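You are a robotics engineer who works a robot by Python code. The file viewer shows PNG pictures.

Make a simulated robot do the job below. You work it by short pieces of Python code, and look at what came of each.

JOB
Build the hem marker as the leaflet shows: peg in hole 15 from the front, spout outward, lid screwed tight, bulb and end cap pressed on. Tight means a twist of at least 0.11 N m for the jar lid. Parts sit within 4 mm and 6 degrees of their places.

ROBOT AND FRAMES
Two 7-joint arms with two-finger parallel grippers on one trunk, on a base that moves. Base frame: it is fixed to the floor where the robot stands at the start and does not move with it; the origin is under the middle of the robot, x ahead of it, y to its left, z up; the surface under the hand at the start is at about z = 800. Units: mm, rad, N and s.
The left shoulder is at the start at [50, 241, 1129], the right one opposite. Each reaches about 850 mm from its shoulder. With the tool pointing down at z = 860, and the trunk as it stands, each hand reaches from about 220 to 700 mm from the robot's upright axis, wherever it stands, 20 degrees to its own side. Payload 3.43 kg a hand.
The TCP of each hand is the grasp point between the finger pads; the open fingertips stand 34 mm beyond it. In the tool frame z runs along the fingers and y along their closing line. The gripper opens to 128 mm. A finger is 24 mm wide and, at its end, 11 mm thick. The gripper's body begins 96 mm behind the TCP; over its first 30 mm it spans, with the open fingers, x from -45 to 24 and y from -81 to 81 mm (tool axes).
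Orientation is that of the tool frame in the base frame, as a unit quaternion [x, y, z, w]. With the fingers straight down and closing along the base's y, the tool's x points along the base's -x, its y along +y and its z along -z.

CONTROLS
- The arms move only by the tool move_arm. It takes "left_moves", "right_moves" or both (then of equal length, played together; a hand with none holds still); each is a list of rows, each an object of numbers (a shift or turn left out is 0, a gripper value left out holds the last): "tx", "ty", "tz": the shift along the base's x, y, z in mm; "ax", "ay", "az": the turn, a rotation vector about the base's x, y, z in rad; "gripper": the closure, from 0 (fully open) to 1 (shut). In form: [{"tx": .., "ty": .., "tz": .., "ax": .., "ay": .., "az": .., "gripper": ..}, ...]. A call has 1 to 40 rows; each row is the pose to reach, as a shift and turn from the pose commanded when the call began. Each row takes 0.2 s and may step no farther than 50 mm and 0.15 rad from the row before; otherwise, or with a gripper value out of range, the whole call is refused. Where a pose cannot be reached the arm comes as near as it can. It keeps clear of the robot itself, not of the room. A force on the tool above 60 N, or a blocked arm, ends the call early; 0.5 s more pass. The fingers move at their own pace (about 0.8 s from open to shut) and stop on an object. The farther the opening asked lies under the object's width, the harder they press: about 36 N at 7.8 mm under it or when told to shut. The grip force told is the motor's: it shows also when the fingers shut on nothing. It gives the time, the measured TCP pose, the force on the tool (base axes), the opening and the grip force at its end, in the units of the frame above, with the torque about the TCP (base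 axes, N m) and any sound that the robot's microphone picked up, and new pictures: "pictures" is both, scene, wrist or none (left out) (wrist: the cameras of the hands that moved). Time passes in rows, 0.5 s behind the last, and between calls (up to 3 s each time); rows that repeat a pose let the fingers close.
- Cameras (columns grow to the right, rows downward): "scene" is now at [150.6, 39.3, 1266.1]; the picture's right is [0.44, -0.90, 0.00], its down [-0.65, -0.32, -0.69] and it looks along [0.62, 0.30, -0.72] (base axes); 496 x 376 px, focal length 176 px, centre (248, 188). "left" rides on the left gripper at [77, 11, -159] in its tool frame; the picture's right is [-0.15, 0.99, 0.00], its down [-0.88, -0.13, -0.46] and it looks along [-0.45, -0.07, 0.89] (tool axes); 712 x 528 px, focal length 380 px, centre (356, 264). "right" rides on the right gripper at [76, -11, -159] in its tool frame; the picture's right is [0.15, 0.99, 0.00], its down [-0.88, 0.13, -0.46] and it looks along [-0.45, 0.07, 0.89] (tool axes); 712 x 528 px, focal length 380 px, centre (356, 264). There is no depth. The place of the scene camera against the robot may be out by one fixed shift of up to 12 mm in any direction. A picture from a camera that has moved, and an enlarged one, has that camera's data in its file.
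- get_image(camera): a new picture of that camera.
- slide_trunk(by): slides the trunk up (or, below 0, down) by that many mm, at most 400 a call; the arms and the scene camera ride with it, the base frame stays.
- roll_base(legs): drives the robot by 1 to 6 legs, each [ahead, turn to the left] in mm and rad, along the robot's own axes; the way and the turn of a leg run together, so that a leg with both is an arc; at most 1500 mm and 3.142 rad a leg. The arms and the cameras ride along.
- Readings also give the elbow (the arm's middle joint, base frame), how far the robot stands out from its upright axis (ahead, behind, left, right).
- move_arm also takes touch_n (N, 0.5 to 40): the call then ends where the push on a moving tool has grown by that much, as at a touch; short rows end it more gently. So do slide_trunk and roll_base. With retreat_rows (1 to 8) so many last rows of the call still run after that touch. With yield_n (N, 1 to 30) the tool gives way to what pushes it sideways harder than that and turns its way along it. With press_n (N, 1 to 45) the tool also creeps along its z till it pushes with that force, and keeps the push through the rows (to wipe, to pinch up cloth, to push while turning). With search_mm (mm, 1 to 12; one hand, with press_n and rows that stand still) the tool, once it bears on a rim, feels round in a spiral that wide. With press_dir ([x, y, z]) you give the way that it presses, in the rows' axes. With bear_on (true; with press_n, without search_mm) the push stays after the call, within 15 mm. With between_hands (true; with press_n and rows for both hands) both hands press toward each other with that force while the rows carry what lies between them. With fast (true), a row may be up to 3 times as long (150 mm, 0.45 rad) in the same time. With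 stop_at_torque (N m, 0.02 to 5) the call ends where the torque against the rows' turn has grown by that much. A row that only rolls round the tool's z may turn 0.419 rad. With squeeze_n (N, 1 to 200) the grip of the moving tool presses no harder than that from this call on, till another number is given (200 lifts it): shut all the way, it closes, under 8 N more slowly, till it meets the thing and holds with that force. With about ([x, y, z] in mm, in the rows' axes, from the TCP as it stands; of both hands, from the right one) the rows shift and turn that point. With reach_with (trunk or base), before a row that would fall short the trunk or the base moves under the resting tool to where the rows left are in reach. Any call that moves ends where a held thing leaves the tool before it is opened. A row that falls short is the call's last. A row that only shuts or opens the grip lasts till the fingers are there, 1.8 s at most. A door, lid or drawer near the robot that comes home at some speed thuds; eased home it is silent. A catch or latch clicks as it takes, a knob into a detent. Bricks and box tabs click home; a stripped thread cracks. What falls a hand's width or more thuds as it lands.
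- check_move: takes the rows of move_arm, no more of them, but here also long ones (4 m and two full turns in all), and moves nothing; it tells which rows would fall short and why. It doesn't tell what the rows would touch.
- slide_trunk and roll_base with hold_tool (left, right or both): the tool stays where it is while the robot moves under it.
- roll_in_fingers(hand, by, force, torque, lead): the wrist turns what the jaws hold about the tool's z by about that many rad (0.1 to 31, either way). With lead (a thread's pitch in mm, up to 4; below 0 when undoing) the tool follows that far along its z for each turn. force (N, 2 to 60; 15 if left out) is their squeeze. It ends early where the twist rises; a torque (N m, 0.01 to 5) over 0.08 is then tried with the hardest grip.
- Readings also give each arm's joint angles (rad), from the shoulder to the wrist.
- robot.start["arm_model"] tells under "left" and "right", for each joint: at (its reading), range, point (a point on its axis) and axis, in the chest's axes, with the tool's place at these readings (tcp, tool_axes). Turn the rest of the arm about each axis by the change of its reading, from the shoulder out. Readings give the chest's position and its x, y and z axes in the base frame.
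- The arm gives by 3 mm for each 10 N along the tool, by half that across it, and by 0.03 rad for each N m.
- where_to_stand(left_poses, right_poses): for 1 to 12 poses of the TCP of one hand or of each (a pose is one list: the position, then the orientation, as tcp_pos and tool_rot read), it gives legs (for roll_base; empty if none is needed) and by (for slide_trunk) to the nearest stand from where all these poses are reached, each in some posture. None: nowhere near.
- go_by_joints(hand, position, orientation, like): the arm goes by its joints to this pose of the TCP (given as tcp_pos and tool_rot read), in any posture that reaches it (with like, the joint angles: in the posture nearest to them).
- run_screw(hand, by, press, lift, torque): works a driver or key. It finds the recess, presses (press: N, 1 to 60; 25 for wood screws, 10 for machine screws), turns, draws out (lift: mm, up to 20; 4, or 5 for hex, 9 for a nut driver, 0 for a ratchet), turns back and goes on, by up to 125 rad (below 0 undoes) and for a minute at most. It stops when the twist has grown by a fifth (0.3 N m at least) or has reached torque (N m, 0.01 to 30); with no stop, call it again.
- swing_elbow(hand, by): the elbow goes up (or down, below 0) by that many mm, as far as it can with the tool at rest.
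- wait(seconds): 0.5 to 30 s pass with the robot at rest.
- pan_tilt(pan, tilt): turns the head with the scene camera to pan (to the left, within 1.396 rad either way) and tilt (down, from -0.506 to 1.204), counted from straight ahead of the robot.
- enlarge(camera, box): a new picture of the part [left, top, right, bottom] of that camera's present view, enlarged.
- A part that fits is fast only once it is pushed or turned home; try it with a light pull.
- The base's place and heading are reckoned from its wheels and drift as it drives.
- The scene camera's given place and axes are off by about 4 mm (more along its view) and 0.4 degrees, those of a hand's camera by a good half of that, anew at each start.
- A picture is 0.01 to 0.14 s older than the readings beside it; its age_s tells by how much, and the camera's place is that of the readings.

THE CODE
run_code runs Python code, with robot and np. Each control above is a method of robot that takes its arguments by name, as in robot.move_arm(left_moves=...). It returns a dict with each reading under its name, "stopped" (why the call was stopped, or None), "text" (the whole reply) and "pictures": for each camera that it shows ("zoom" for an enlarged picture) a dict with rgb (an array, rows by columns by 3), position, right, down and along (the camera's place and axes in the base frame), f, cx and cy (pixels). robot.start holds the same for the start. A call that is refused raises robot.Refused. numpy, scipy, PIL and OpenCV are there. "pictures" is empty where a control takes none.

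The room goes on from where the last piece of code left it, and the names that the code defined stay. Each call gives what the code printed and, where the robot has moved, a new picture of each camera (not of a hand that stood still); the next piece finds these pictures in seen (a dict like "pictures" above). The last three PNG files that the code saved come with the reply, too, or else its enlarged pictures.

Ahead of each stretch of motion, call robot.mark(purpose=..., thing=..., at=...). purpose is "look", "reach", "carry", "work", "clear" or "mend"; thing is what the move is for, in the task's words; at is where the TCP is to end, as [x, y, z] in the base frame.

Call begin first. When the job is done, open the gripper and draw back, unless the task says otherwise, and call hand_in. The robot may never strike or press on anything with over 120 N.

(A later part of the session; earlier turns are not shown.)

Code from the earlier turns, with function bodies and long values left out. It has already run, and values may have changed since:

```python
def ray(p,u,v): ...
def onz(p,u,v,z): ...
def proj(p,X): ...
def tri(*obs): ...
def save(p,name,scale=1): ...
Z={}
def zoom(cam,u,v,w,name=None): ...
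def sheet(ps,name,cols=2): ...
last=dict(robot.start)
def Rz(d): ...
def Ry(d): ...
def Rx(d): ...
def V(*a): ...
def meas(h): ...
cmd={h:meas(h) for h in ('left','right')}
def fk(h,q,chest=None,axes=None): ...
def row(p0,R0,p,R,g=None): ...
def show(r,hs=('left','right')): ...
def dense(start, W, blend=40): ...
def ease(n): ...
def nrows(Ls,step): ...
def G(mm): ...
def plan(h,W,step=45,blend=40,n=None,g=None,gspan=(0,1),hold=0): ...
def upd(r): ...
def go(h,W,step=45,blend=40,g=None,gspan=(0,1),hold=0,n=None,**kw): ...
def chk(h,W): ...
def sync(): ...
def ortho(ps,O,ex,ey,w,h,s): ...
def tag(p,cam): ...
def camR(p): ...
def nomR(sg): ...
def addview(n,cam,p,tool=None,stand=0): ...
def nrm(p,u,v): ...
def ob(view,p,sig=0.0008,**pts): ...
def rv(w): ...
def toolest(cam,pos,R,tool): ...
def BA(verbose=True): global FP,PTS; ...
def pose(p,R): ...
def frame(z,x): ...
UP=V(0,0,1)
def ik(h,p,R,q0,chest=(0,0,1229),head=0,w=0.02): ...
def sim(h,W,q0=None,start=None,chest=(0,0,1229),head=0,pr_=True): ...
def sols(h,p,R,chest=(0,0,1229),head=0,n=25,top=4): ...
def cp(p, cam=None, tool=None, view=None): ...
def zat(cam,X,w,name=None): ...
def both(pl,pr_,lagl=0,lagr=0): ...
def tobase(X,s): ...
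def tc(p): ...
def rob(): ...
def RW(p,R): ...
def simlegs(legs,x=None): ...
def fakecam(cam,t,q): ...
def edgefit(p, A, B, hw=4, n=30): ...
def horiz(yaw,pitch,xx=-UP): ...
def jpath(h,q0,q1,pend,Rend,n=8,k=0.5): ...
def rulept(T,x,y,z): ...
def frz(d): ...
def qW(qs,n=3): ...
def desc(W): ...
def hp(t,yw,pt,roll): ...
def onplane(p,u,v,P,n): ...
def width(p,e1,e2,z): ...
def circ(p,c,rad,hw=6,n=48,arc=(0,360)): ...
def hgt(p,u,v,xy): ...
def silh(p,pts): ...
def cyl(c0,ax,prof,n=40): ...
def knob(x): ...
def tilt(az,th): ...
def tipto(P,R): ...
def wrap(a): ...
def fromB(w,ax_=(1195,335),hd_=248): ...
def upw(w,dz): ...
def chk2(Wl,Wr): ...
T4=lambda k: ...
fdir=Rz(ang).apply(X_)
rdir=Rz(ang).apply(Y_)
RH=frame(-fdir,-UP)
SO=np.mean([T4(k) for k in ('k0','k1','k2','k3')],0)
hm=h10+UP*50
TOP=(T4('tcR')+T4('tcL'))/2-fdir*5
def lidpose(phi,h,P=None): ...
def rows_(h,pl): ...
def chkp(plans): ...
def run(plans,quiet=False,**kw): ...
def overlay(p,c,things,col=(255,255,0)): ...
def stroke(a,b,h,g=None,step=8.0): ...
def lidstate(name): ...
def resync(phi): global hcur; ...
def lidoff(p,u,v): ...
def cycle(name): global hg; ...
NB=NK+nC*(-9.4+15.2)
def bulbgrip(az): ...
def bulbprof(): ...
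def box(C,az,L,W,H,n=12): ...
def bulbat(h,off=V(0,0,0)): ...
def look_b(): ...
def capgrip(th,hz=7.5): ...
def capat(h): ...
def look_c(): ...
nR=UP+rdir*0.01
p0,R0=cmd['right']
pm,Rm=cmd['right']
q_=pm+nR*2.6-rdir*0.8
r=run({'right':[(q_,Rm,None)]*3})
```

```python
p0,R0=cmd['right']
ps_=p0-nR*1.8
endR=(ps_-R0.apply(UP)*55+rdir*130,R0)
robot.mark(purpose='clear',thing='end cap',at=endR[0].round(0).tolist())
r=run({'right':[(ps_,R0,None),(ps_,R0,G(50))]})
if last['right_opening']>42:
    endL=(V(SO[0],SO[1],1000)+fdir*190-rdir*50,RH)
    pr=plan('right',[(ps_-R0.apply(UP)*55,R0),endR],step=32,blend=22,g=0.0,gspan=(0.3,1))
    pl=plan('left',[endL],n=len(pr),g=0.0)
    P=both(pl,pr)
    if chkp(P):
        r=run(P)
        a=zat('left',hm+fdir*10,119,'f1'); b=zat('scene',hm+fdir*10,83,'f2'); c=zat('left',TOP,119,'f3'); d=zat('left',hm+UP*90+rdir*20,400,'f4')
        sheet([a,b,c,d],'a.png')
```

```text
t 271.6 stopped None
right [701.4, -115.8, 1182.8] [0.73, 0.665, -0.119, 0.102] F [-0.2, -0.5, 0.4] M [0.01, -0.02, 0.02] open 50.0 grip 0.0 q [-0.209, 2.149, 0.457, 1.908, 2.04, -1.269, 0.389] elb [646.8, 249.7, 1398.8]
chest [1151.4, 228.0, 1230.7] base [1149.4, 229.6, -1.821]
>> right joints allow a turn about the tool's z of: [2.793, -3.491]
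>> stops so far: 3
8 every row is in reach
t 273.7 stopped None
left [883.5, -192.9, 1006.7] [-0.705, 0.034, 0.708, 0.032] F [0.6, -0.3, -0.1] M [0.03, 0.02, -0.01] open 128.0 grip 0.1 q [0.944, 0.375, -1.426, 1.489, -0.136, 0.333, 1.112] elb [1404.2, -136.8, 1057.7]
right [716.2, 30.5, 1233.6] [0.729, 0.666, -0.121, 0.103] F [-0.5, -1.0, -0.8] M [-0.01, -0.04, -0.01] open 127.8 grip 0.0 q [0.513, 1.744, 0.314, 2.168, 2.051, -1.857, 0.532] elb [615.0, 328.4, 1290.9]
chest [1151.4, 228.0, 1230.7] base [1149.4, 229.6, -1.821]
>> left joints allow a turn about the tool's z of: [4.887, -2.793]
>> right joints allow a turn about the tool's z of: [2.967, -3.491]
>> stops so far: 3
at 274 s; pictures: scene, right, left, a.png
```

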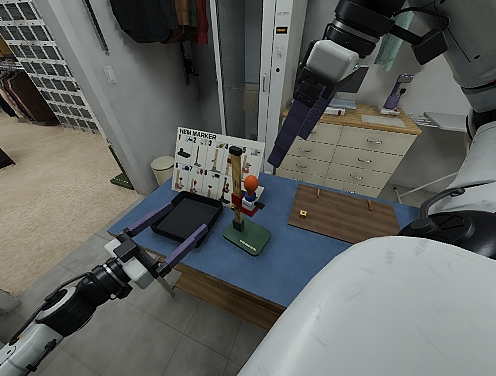

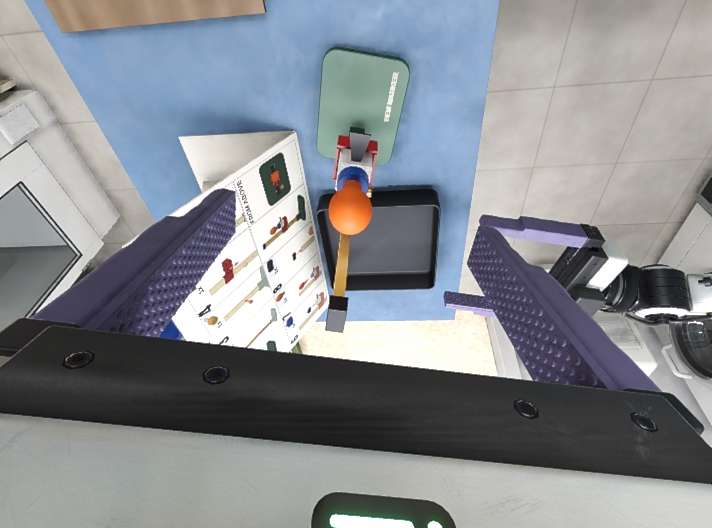

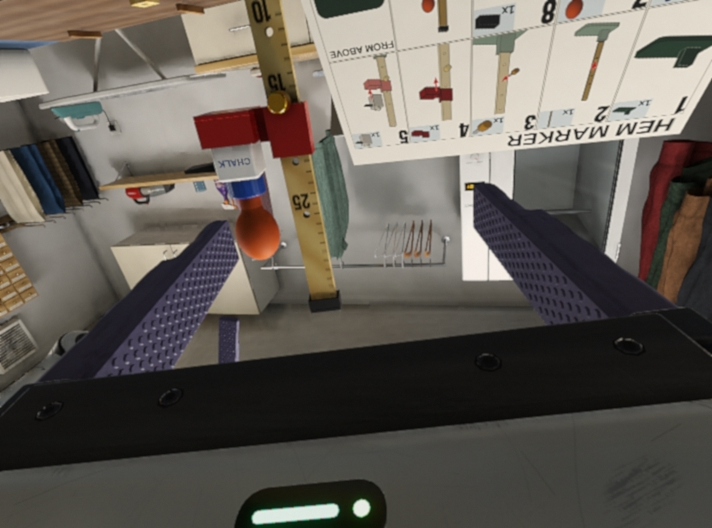

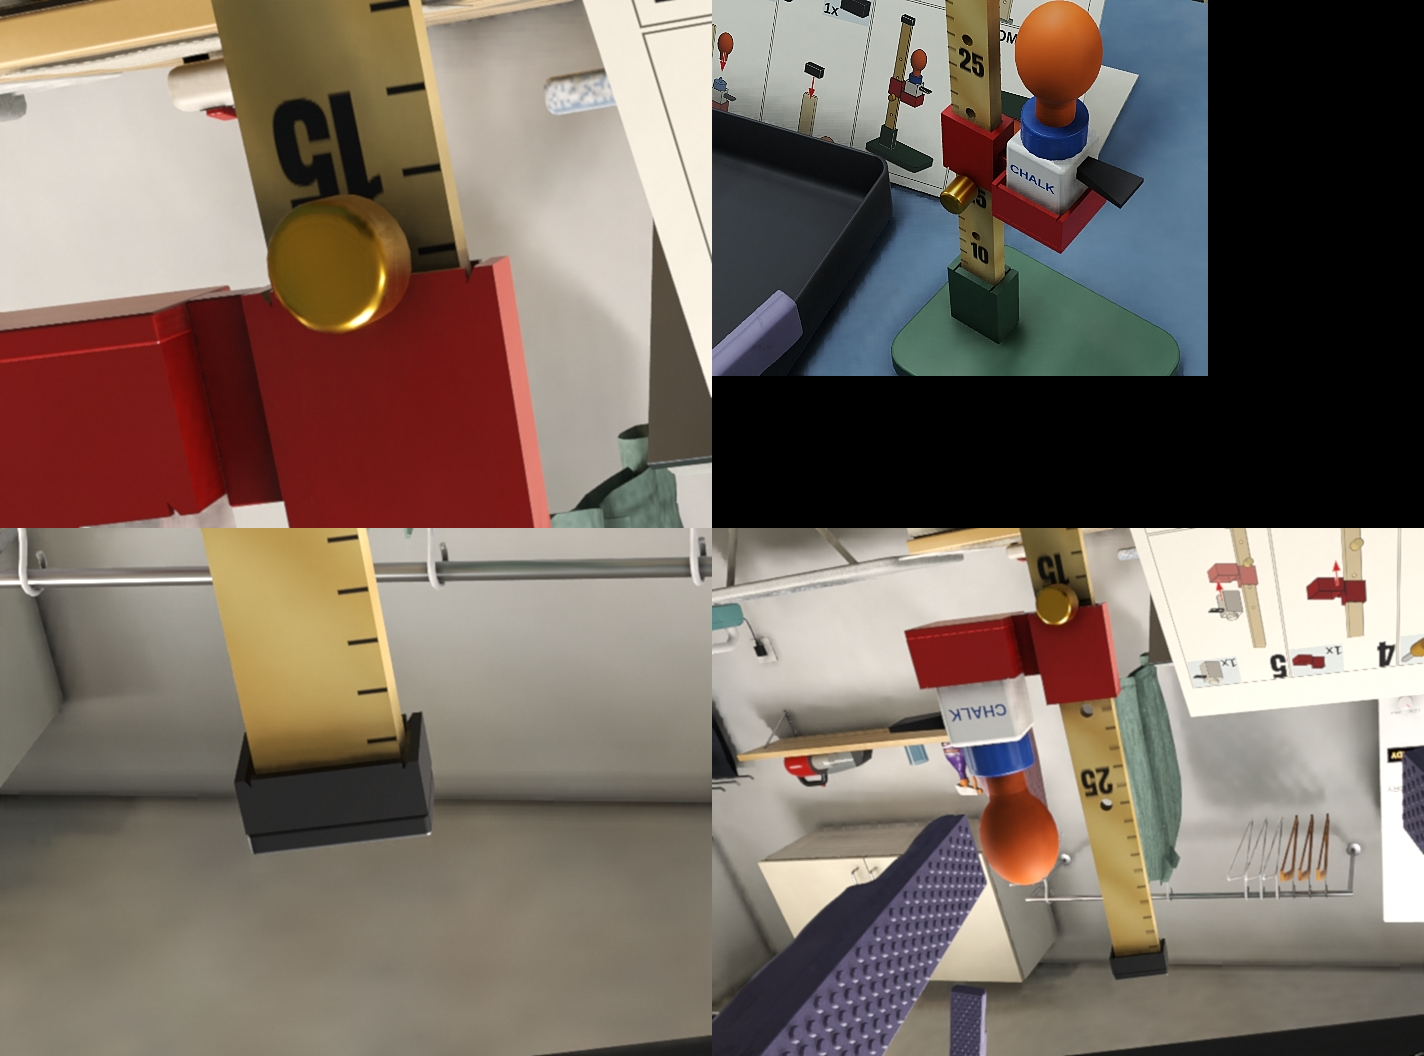

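```python
a=Z['f1']; b=Z['f2']; ca=cp(a); cb=cp(b)
print('hm',frz(hm-SO))
h10l=zat('left',hm-UP*50,119,'f5')
e=zat('right',NB-UP*35,119,'f6')
knob=cyl(hm,fdir,[(7,8),(23,8)],n=24)
holes=np.concatenate([cyl(hm+UP*dz+rdir*0.01*dz*0,fdir,[(0,3.3)],n=12) for dz in (-50,50,100)])
y=zoom('scene',303,213,62); lf=zoom('scene',220,165,110)
sheet([overlay(a,ca,[knob]),overlay(b,cb,[knob,holes]),overlay(h10l,cp(h10l),[holes]),e],'a.png')
lf2=zoom('left',505,90,410); lf2=dict(rgb=np.asarray(lf2['rgb'])[::-1,::-1])
lf3=zoom('right',265,240,300)
sheet([y,lf,lf2,lf3],'b.png')
```

```text
hm [ 5.   -0.34 85.51]
at 274 s; pictures: a.png, b.png
```

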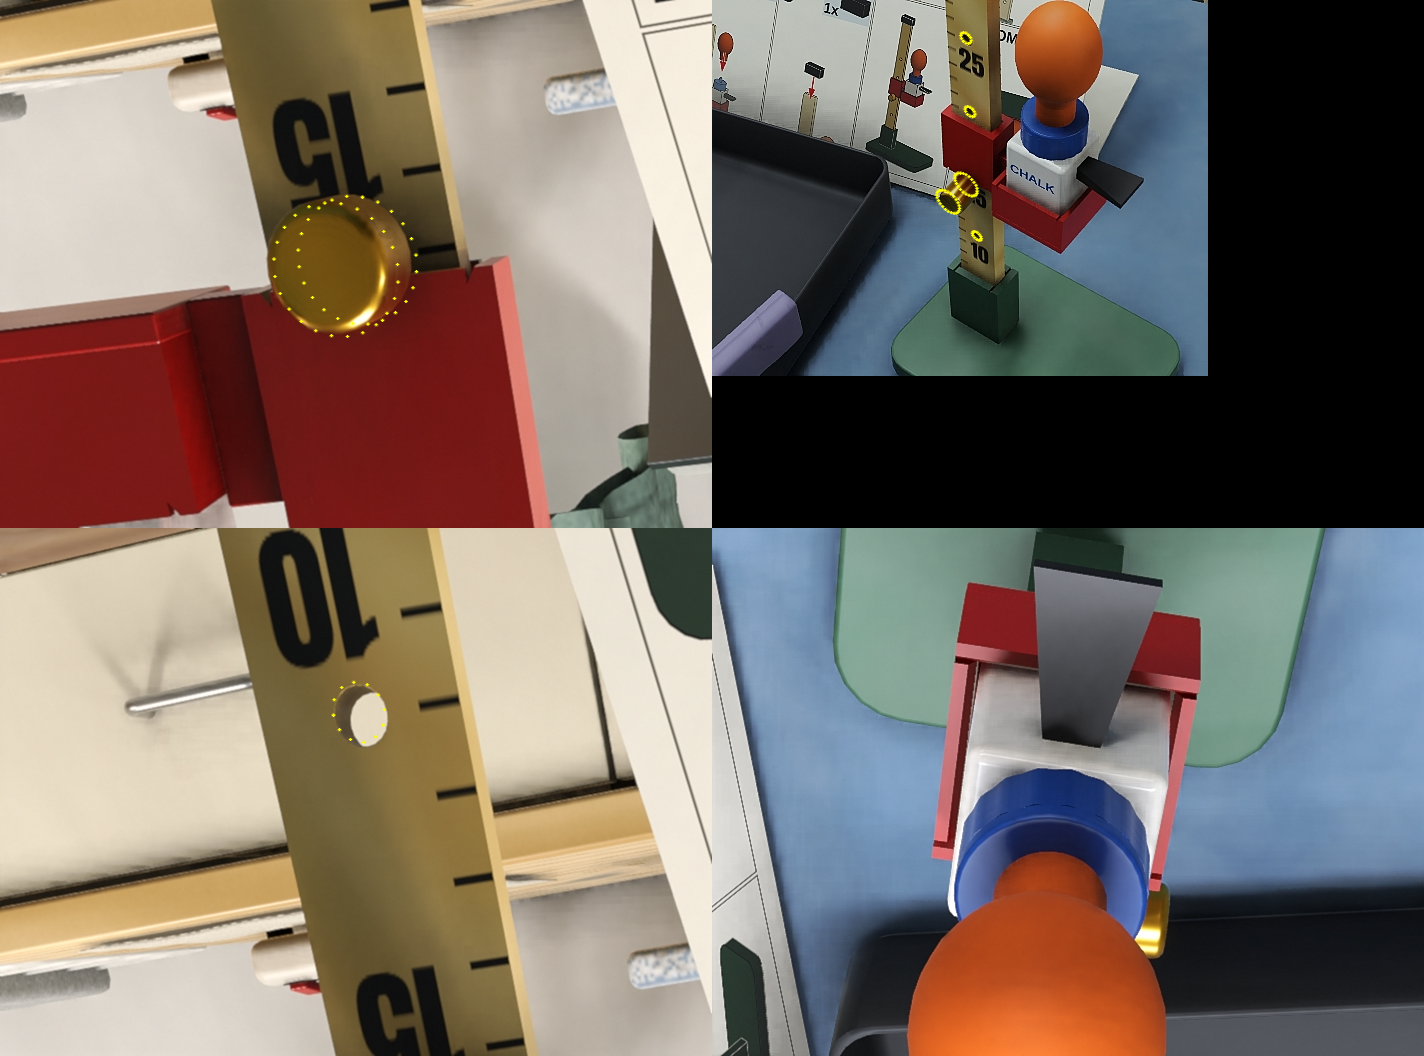

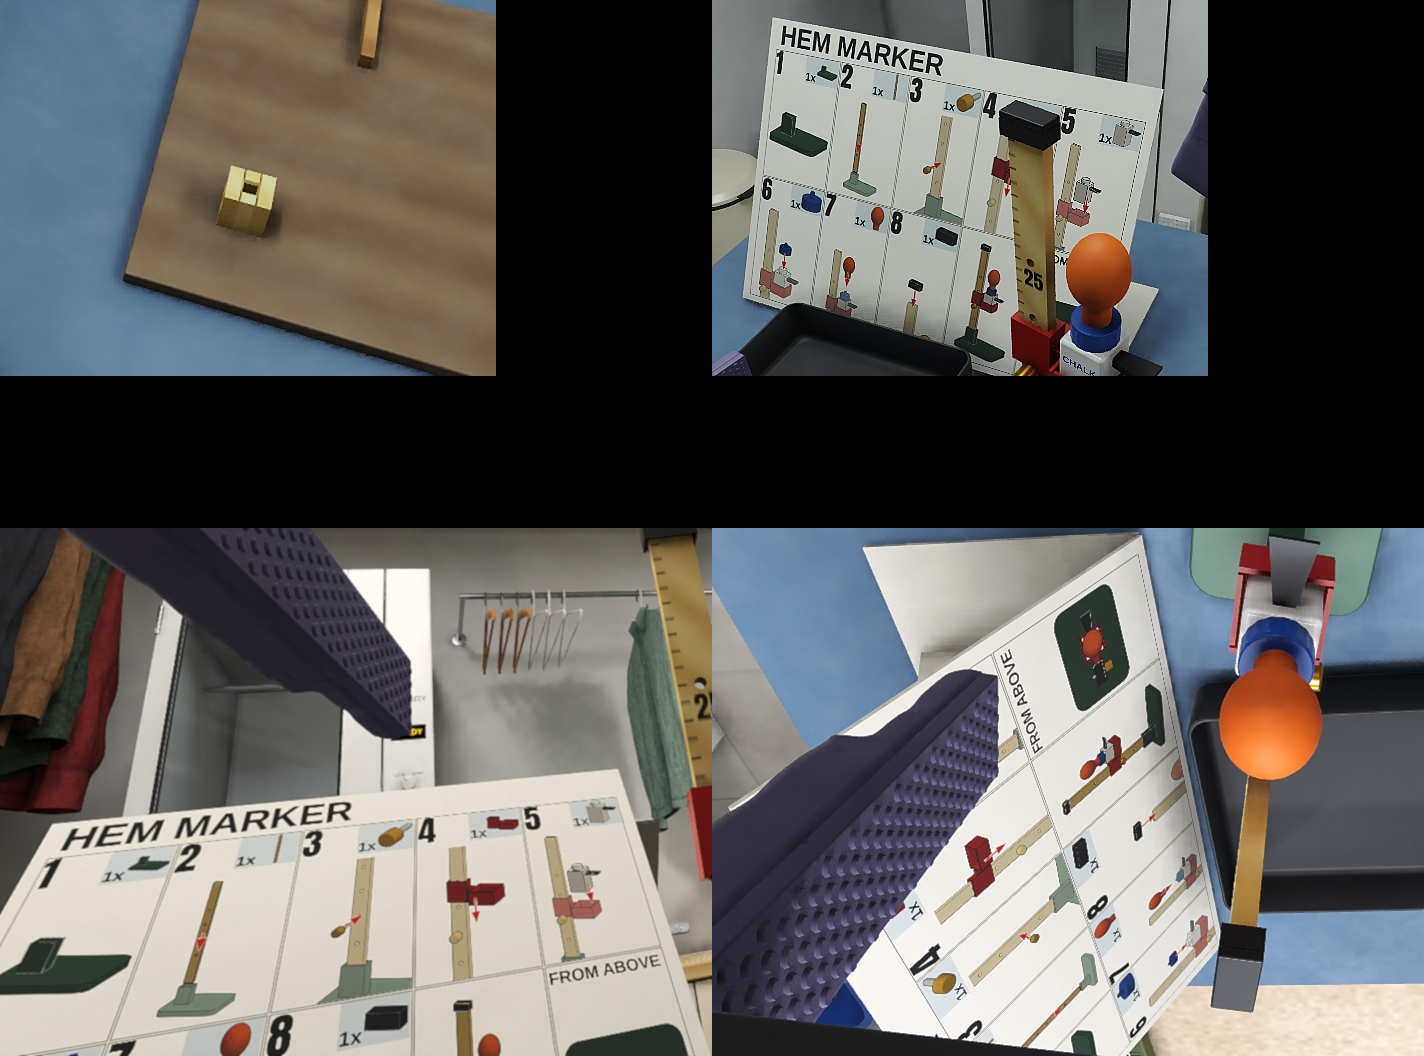

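Request:
hand_in()

```text
Handed in.
```

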